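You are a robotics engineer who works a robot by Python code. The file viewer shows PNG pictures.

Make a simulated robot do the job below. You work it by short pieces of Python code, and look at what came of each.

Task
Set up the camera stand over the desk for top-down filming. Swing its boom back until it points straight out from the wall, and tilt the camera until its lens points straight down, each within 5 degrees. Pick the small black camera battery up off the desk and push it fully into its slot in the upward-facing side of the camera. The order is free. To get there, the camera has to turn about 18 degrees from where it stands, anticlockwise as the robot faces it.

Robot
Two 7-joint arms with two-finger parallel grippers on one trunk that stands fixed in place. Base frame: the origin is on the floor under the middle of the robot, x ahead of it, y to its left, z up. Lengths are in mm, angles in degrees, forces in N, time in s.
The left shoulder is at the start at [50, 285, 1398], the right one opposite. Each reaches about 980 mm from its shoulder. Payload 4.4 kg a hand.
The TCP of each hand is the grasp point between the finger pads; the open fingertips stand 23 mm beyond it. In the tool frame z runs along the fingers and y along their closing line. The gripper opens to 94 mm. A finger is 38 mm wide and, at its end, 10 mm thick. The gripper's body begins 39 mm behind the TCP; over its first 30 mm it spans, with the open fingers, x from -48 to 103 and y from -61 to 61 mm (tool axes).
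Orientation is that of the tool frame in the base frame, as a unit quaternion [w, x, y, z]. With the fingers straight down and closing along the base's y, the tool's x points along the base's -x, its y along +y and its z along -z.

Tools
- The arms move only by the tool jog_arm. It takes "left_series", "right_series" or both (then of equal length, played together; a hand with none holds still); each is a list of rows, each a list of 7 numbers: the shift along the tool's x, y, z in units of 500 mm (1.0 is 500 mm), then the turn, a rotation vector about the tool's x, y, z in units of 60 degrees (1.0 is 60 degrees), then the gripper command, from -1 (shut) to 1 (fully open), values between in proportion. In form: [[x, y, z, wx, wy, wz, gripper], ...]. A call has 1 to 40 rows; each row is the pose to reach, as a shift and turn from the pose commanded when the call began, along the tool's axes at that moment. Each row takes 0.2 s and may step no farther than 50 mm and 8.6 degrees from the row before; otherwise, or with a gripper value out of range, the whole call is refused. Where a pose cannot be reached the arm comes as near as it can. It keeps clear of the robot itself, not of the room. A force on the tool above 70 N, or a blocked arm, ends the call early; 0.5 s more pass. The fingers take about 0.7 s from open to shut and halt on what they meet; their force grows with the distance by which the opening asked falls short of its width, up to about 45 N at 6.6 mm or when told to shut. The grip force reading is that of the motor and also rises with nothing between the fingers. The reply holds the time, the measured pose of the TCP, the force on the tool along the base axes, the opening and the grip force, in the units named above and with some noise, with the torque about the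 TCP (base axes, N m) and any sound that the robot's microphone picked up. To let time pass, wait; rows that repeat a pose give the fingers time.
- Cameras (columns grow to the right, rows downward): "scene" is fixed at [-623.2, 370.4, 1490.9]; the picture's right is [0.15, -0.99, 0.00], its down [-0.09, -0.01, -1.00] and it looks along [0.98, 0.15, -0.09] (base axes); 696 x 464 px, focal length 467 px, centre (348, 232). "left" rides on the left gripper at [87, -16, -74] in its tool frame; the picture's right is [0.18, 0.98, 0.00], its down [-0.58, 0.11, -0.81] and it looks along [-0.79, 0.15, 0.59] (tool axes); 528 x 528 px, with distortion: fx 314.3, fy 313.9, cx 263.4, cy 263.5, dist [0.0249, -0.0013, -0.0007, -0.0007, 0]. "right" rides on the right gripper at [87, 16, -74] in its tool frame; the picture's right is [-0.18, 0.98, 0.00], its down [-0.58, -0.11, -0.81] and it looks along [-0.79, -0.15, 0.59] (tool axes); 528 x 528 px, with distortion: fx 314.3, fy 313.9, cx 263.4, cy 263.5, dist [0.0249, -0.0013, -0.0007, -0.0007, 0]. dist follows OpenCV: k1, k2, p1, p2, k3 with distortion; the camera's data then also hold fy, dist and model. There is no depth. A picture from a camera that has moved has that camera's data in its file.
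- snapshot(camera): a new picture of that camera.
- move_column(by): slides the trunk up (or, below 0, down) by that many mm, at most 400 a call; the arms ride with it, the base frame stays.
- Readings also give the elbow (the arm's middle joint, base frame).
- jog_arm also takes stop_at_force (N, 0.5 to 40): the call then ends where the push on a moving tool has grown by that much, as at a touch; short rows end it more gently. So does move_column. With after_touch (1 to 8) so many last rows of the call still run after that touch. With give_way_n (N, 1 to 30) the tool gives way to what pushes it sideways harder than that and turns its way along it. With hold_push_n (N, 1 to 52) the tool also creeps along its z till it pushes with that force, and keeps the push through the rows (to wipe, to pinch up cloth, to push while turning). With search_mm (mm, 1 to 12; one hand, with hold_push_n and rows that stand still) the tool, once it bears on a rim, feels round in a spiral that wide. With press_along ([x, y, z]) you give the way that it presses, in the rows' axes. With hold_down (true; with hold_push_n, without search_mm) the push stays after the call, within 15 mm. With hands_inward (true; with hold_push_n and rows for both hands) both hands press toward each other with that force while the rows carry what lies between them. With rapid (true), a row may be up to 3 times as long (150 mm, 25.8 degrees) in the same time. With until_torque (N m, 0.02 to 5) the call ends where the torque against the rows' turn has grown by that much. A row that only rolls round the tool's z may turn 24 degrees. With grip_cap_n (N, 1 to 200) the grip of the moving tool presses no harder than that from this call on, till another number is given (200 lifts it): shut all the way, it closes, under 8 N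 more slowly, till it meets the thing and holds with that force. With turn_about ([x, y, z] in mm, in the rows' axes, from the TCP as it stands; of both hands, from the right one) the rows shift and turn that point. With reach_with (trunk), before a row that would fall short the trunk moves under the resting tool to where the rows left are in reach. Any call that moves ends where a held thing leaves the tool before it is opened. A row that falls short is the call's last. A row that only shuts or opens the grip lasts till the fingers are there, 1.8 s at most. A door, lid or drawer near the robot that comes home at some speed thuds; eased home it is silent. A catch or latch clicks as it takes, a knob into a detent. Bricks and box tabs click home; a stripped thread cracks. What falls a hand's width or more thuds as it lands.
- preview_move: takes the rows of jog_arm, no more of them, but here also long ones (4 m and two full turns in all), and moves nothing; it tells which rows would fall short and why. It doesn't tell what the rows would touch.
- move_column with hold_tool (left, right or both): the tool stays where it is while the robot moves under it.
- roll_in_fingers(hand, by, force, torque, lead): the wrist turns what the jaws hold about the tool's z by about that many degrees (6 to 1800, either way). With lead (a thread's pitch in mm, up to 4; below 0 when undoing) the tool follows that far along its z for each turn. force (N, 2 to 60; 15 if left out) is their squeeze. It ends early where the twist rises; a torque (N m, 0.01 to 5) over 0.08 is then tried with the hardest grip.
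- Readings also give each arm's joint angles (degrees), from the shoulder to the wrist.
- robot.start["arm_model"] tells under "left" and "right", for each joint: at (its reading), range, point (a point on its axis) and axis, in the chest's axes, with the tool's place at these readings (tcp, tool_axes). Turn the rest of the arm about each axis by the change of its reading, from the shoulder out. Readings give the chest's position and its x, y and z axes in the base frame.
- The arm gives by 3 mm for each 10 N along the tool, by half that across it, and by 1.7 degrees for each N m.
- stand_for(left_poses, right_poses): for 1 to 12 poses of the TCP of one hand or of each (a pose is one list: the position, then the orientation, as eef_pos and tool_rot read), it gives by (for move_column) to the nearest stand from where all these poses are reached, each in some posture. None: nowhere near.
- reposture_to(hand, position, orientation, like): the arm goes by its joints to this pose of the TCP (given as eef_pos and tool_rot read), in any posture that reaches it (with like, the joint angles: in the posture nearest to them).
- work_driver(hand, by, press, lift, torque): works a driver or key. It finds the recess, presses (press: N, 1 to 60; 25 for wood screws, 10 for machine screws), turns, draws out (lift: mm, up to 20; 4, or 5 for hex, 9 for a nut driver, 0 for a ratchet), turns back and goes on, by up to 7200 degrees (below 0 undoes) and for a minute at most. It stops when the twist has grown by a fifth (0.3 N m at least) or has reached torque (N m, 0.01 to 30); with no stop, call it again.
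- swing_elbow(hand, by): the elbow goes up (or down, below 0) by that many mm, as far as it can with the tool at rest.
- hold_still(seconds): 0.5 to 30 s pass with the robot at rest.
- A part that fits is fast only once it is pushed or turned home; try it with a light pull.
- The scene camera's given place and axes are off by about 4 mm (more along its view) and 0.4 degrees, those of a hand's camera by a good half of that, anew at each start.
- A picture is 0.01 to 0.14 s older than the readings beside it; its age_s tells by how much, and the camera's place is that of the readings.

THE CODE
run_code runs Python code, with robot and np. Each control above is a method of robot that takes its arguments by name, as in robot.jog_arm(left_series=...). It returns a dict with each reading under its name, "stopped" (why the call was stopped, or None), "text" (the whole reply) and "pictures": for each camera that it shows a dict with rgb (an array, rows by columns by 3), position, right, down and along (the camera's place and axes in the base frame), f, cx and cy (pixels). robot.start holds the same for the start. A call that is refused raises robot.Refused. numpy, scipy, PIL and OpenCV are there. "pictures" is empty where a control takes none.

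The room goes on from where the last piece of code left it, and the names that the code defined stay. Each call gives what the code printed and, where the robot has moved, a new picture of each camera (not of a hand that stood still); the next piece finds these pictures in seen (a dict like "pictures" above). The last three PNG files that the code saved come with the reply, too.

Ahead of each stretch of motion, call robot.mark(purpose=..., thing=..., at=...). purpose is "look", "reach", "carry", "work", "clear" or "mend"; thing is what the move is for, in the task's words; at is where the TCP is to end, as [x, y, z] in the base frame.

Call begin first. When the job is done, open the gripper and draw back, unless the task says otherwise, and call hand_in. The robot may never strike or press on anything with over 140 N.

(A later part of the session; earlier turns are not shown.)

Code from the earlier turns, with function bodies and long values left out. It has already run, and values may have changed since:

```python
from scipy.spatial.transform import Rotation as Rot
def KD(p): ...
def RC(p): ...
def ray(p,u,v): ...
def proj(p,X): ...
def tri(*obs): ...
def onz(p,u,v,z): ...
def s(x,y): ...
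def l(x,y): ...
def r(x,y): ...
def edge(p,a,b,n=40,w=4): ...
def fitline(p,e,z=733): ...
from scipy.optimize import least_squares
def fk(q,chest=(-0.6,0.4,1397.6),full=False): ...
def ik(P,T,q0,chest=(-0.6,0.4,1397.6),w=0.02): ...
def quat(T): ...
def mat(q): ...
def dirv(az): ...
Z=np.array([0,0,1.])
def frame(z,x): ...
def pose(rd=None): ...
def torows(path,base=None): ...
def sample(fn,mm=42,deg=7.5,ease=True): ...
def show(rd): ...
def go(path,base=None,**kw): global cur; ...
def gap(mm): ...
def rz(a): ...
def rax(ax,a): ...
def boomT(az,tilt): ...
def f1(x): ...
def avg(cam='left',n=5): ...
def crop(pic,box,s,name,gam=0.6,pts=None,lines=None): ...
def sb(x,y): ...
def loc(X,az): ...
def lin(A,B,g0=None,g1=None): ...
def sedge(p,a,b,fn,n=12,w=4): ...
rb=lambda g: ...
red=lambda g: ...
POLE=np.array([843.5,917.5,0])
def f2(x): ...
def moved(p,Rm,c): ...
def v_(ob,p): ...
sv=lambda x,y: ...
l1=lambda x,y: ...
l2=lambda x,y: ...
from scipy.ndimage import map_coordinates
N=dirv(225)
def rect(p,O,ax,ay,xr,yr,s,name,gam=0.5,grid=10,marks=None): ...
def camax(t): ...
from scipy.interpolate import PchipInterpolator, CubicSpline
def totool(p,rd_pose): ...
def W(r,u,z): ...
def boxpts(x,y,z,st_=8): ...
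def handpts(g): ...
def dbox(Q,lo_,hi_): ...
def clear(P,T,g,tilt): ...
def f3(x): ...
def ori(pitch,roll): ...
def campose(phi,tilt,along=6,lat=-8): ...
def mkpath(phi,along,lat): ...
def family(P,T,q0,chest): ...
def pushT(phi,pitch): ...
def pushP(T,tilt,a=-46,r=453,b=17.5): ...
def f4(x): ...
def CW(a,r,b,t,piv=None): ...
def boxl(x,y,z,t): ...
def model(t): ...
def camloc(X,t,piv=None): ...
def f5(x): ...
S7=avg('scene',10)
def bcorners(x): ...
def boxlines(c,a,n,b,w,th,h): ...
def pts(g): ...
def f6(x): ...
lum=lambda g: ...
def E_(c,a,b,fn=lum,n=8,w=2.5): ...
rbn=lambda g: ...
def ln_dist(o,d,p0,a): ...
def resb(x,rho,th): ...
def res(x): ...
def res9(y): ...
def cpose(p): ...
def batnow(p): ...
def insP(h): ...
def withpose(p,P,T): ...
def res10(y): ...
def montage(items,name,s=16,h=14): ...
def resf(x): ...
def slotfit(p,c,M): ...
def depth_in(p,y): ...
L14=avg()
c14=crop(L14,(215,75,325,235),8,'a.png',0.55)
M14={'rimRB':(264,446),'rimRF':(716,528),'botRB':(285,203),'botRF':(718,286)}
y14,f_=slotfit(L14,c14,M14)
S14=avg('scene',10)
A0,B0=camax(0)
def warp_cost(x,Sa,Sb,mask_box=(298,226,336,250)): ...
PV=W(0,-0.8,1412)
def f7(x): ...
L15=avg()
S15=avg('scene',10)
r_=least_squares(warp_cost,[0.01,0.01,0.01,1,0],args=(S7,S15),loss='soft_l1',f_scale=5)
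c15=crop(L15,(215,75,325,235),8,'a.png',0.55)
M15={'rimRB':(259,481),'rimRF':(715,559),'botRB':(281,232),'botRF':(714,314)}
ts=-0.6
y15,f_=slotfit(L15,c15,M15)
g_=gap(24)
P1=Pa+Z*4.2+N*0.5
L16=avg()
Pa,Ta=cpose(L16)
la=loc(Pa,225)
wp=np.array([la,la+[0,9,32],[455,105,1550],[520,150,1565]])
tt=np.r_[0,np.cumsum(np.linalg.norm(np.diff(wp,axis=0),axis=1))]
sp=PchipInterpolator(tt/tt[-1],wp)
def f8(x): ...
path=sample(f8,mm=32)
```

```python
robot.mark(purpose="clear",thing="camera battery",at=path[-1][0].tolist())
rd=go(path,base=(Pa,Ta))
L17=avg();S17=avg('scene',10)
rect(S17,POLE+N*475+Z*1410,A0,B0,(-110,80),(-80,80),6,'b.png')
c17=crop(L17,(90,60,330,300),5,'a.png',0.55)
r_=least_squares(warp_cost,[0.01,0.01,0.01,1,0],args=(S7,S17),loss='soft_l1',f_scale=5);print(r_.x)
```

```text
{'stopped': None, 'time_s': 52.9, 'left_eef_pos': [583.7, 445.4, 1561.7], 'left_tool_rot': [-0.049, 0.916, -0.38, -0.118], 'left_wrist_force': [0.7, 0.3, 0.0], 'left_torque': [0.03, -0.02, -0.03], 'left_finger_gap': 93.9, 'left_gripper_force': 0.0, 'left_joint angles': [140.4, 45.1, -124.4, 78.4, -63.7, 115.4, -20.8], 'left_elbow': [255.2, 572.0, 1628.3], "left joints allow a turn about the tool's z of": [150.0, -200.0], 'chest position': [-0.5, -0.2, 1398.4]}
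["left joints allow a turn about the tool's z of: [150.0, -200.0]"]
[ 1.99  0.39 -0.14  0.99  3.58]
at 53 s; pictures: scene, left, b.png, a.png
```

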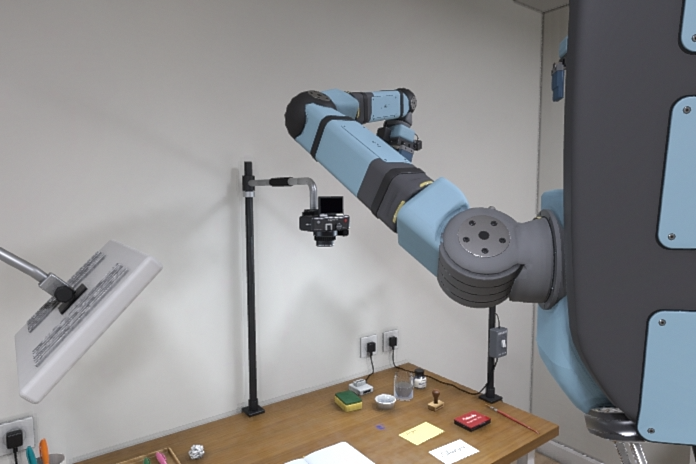

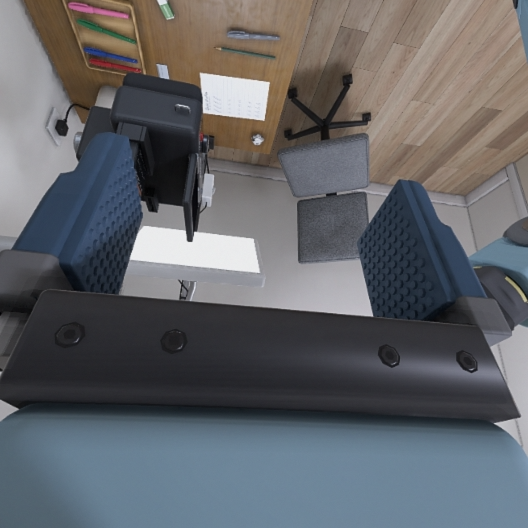

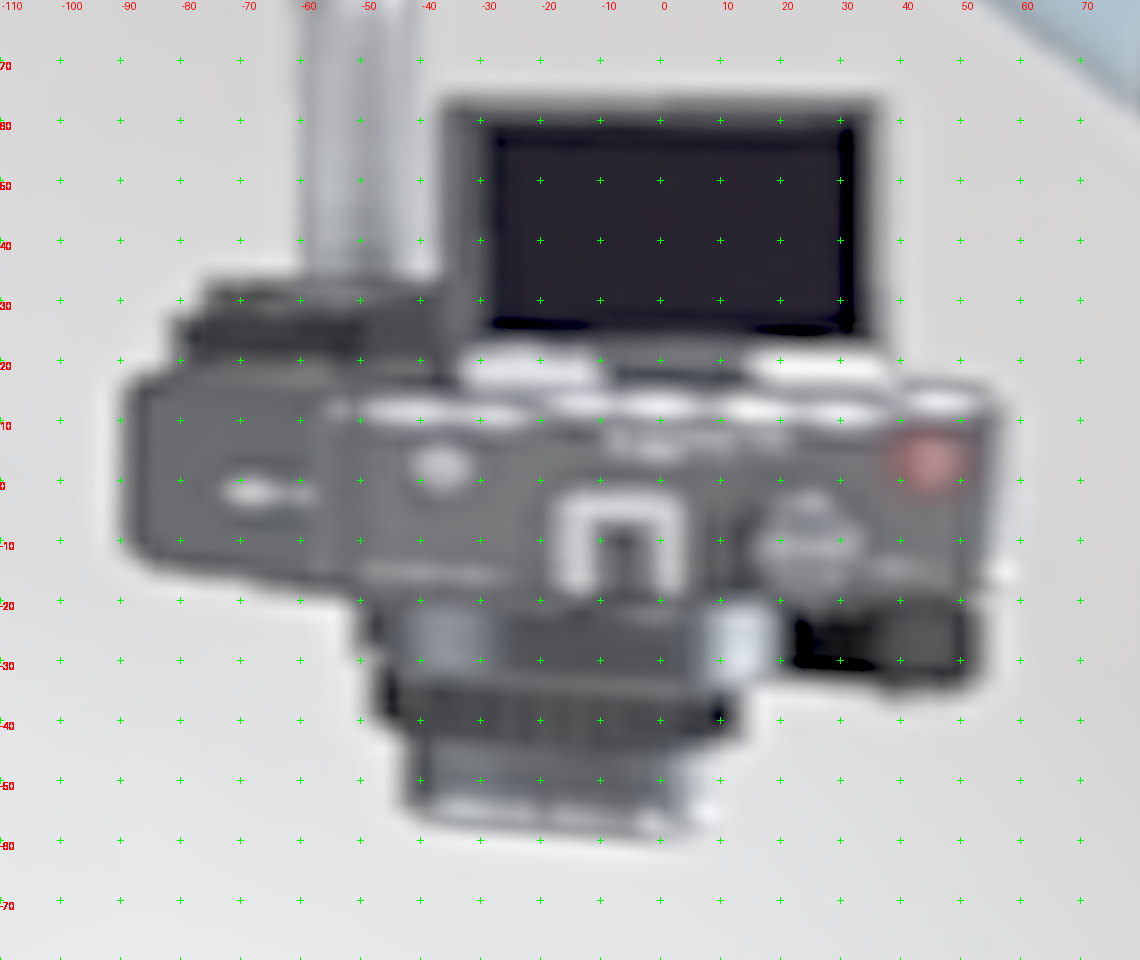

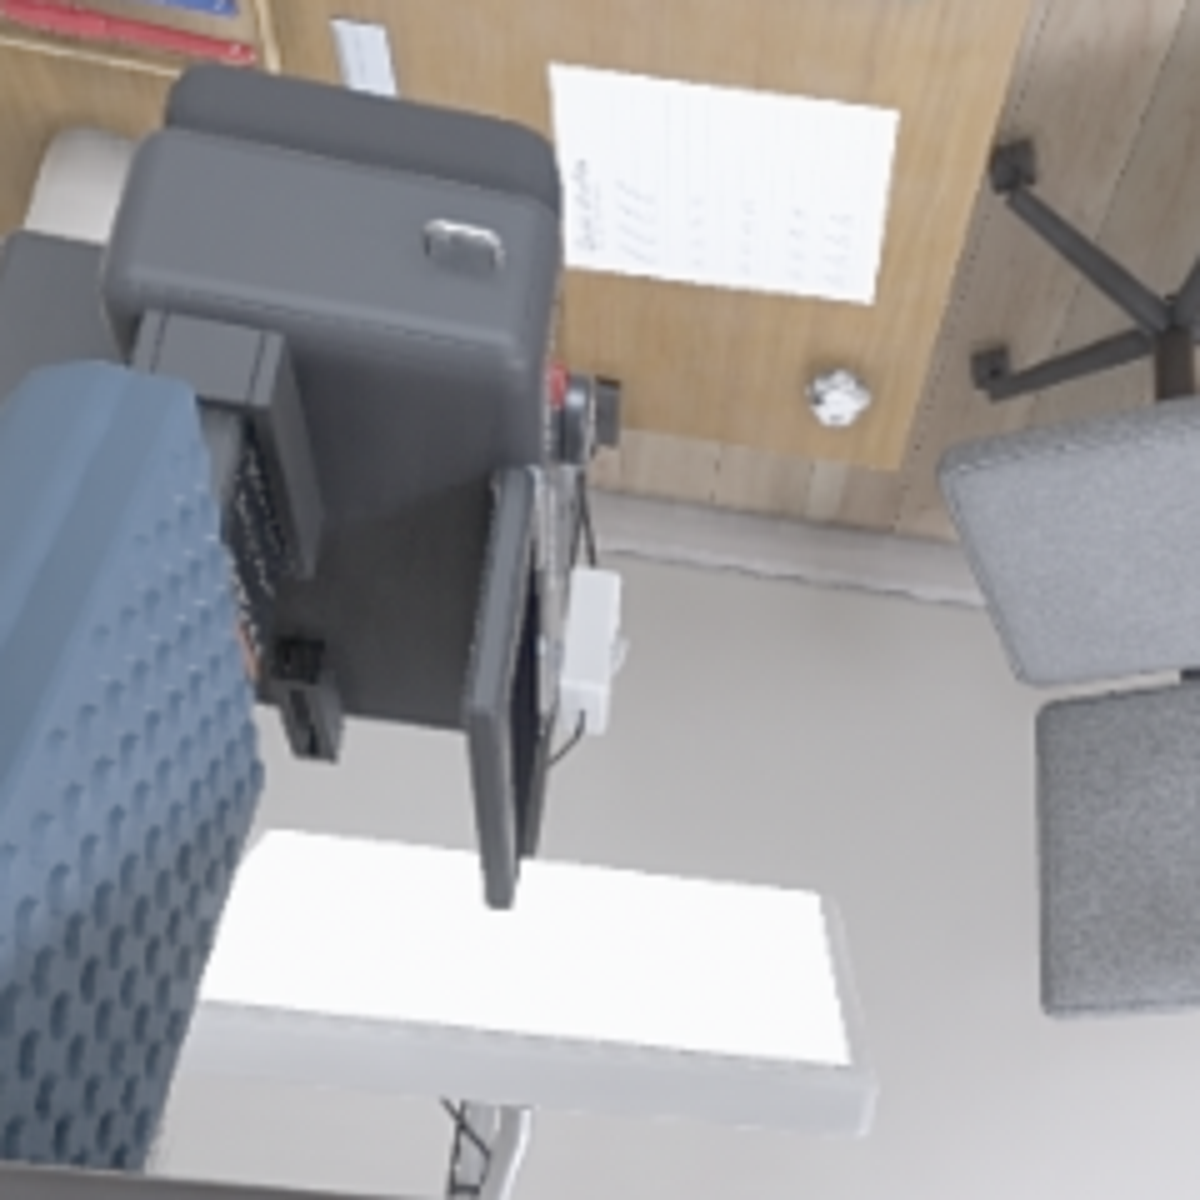

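Request:
hand_in()

```text
Handed in.
```

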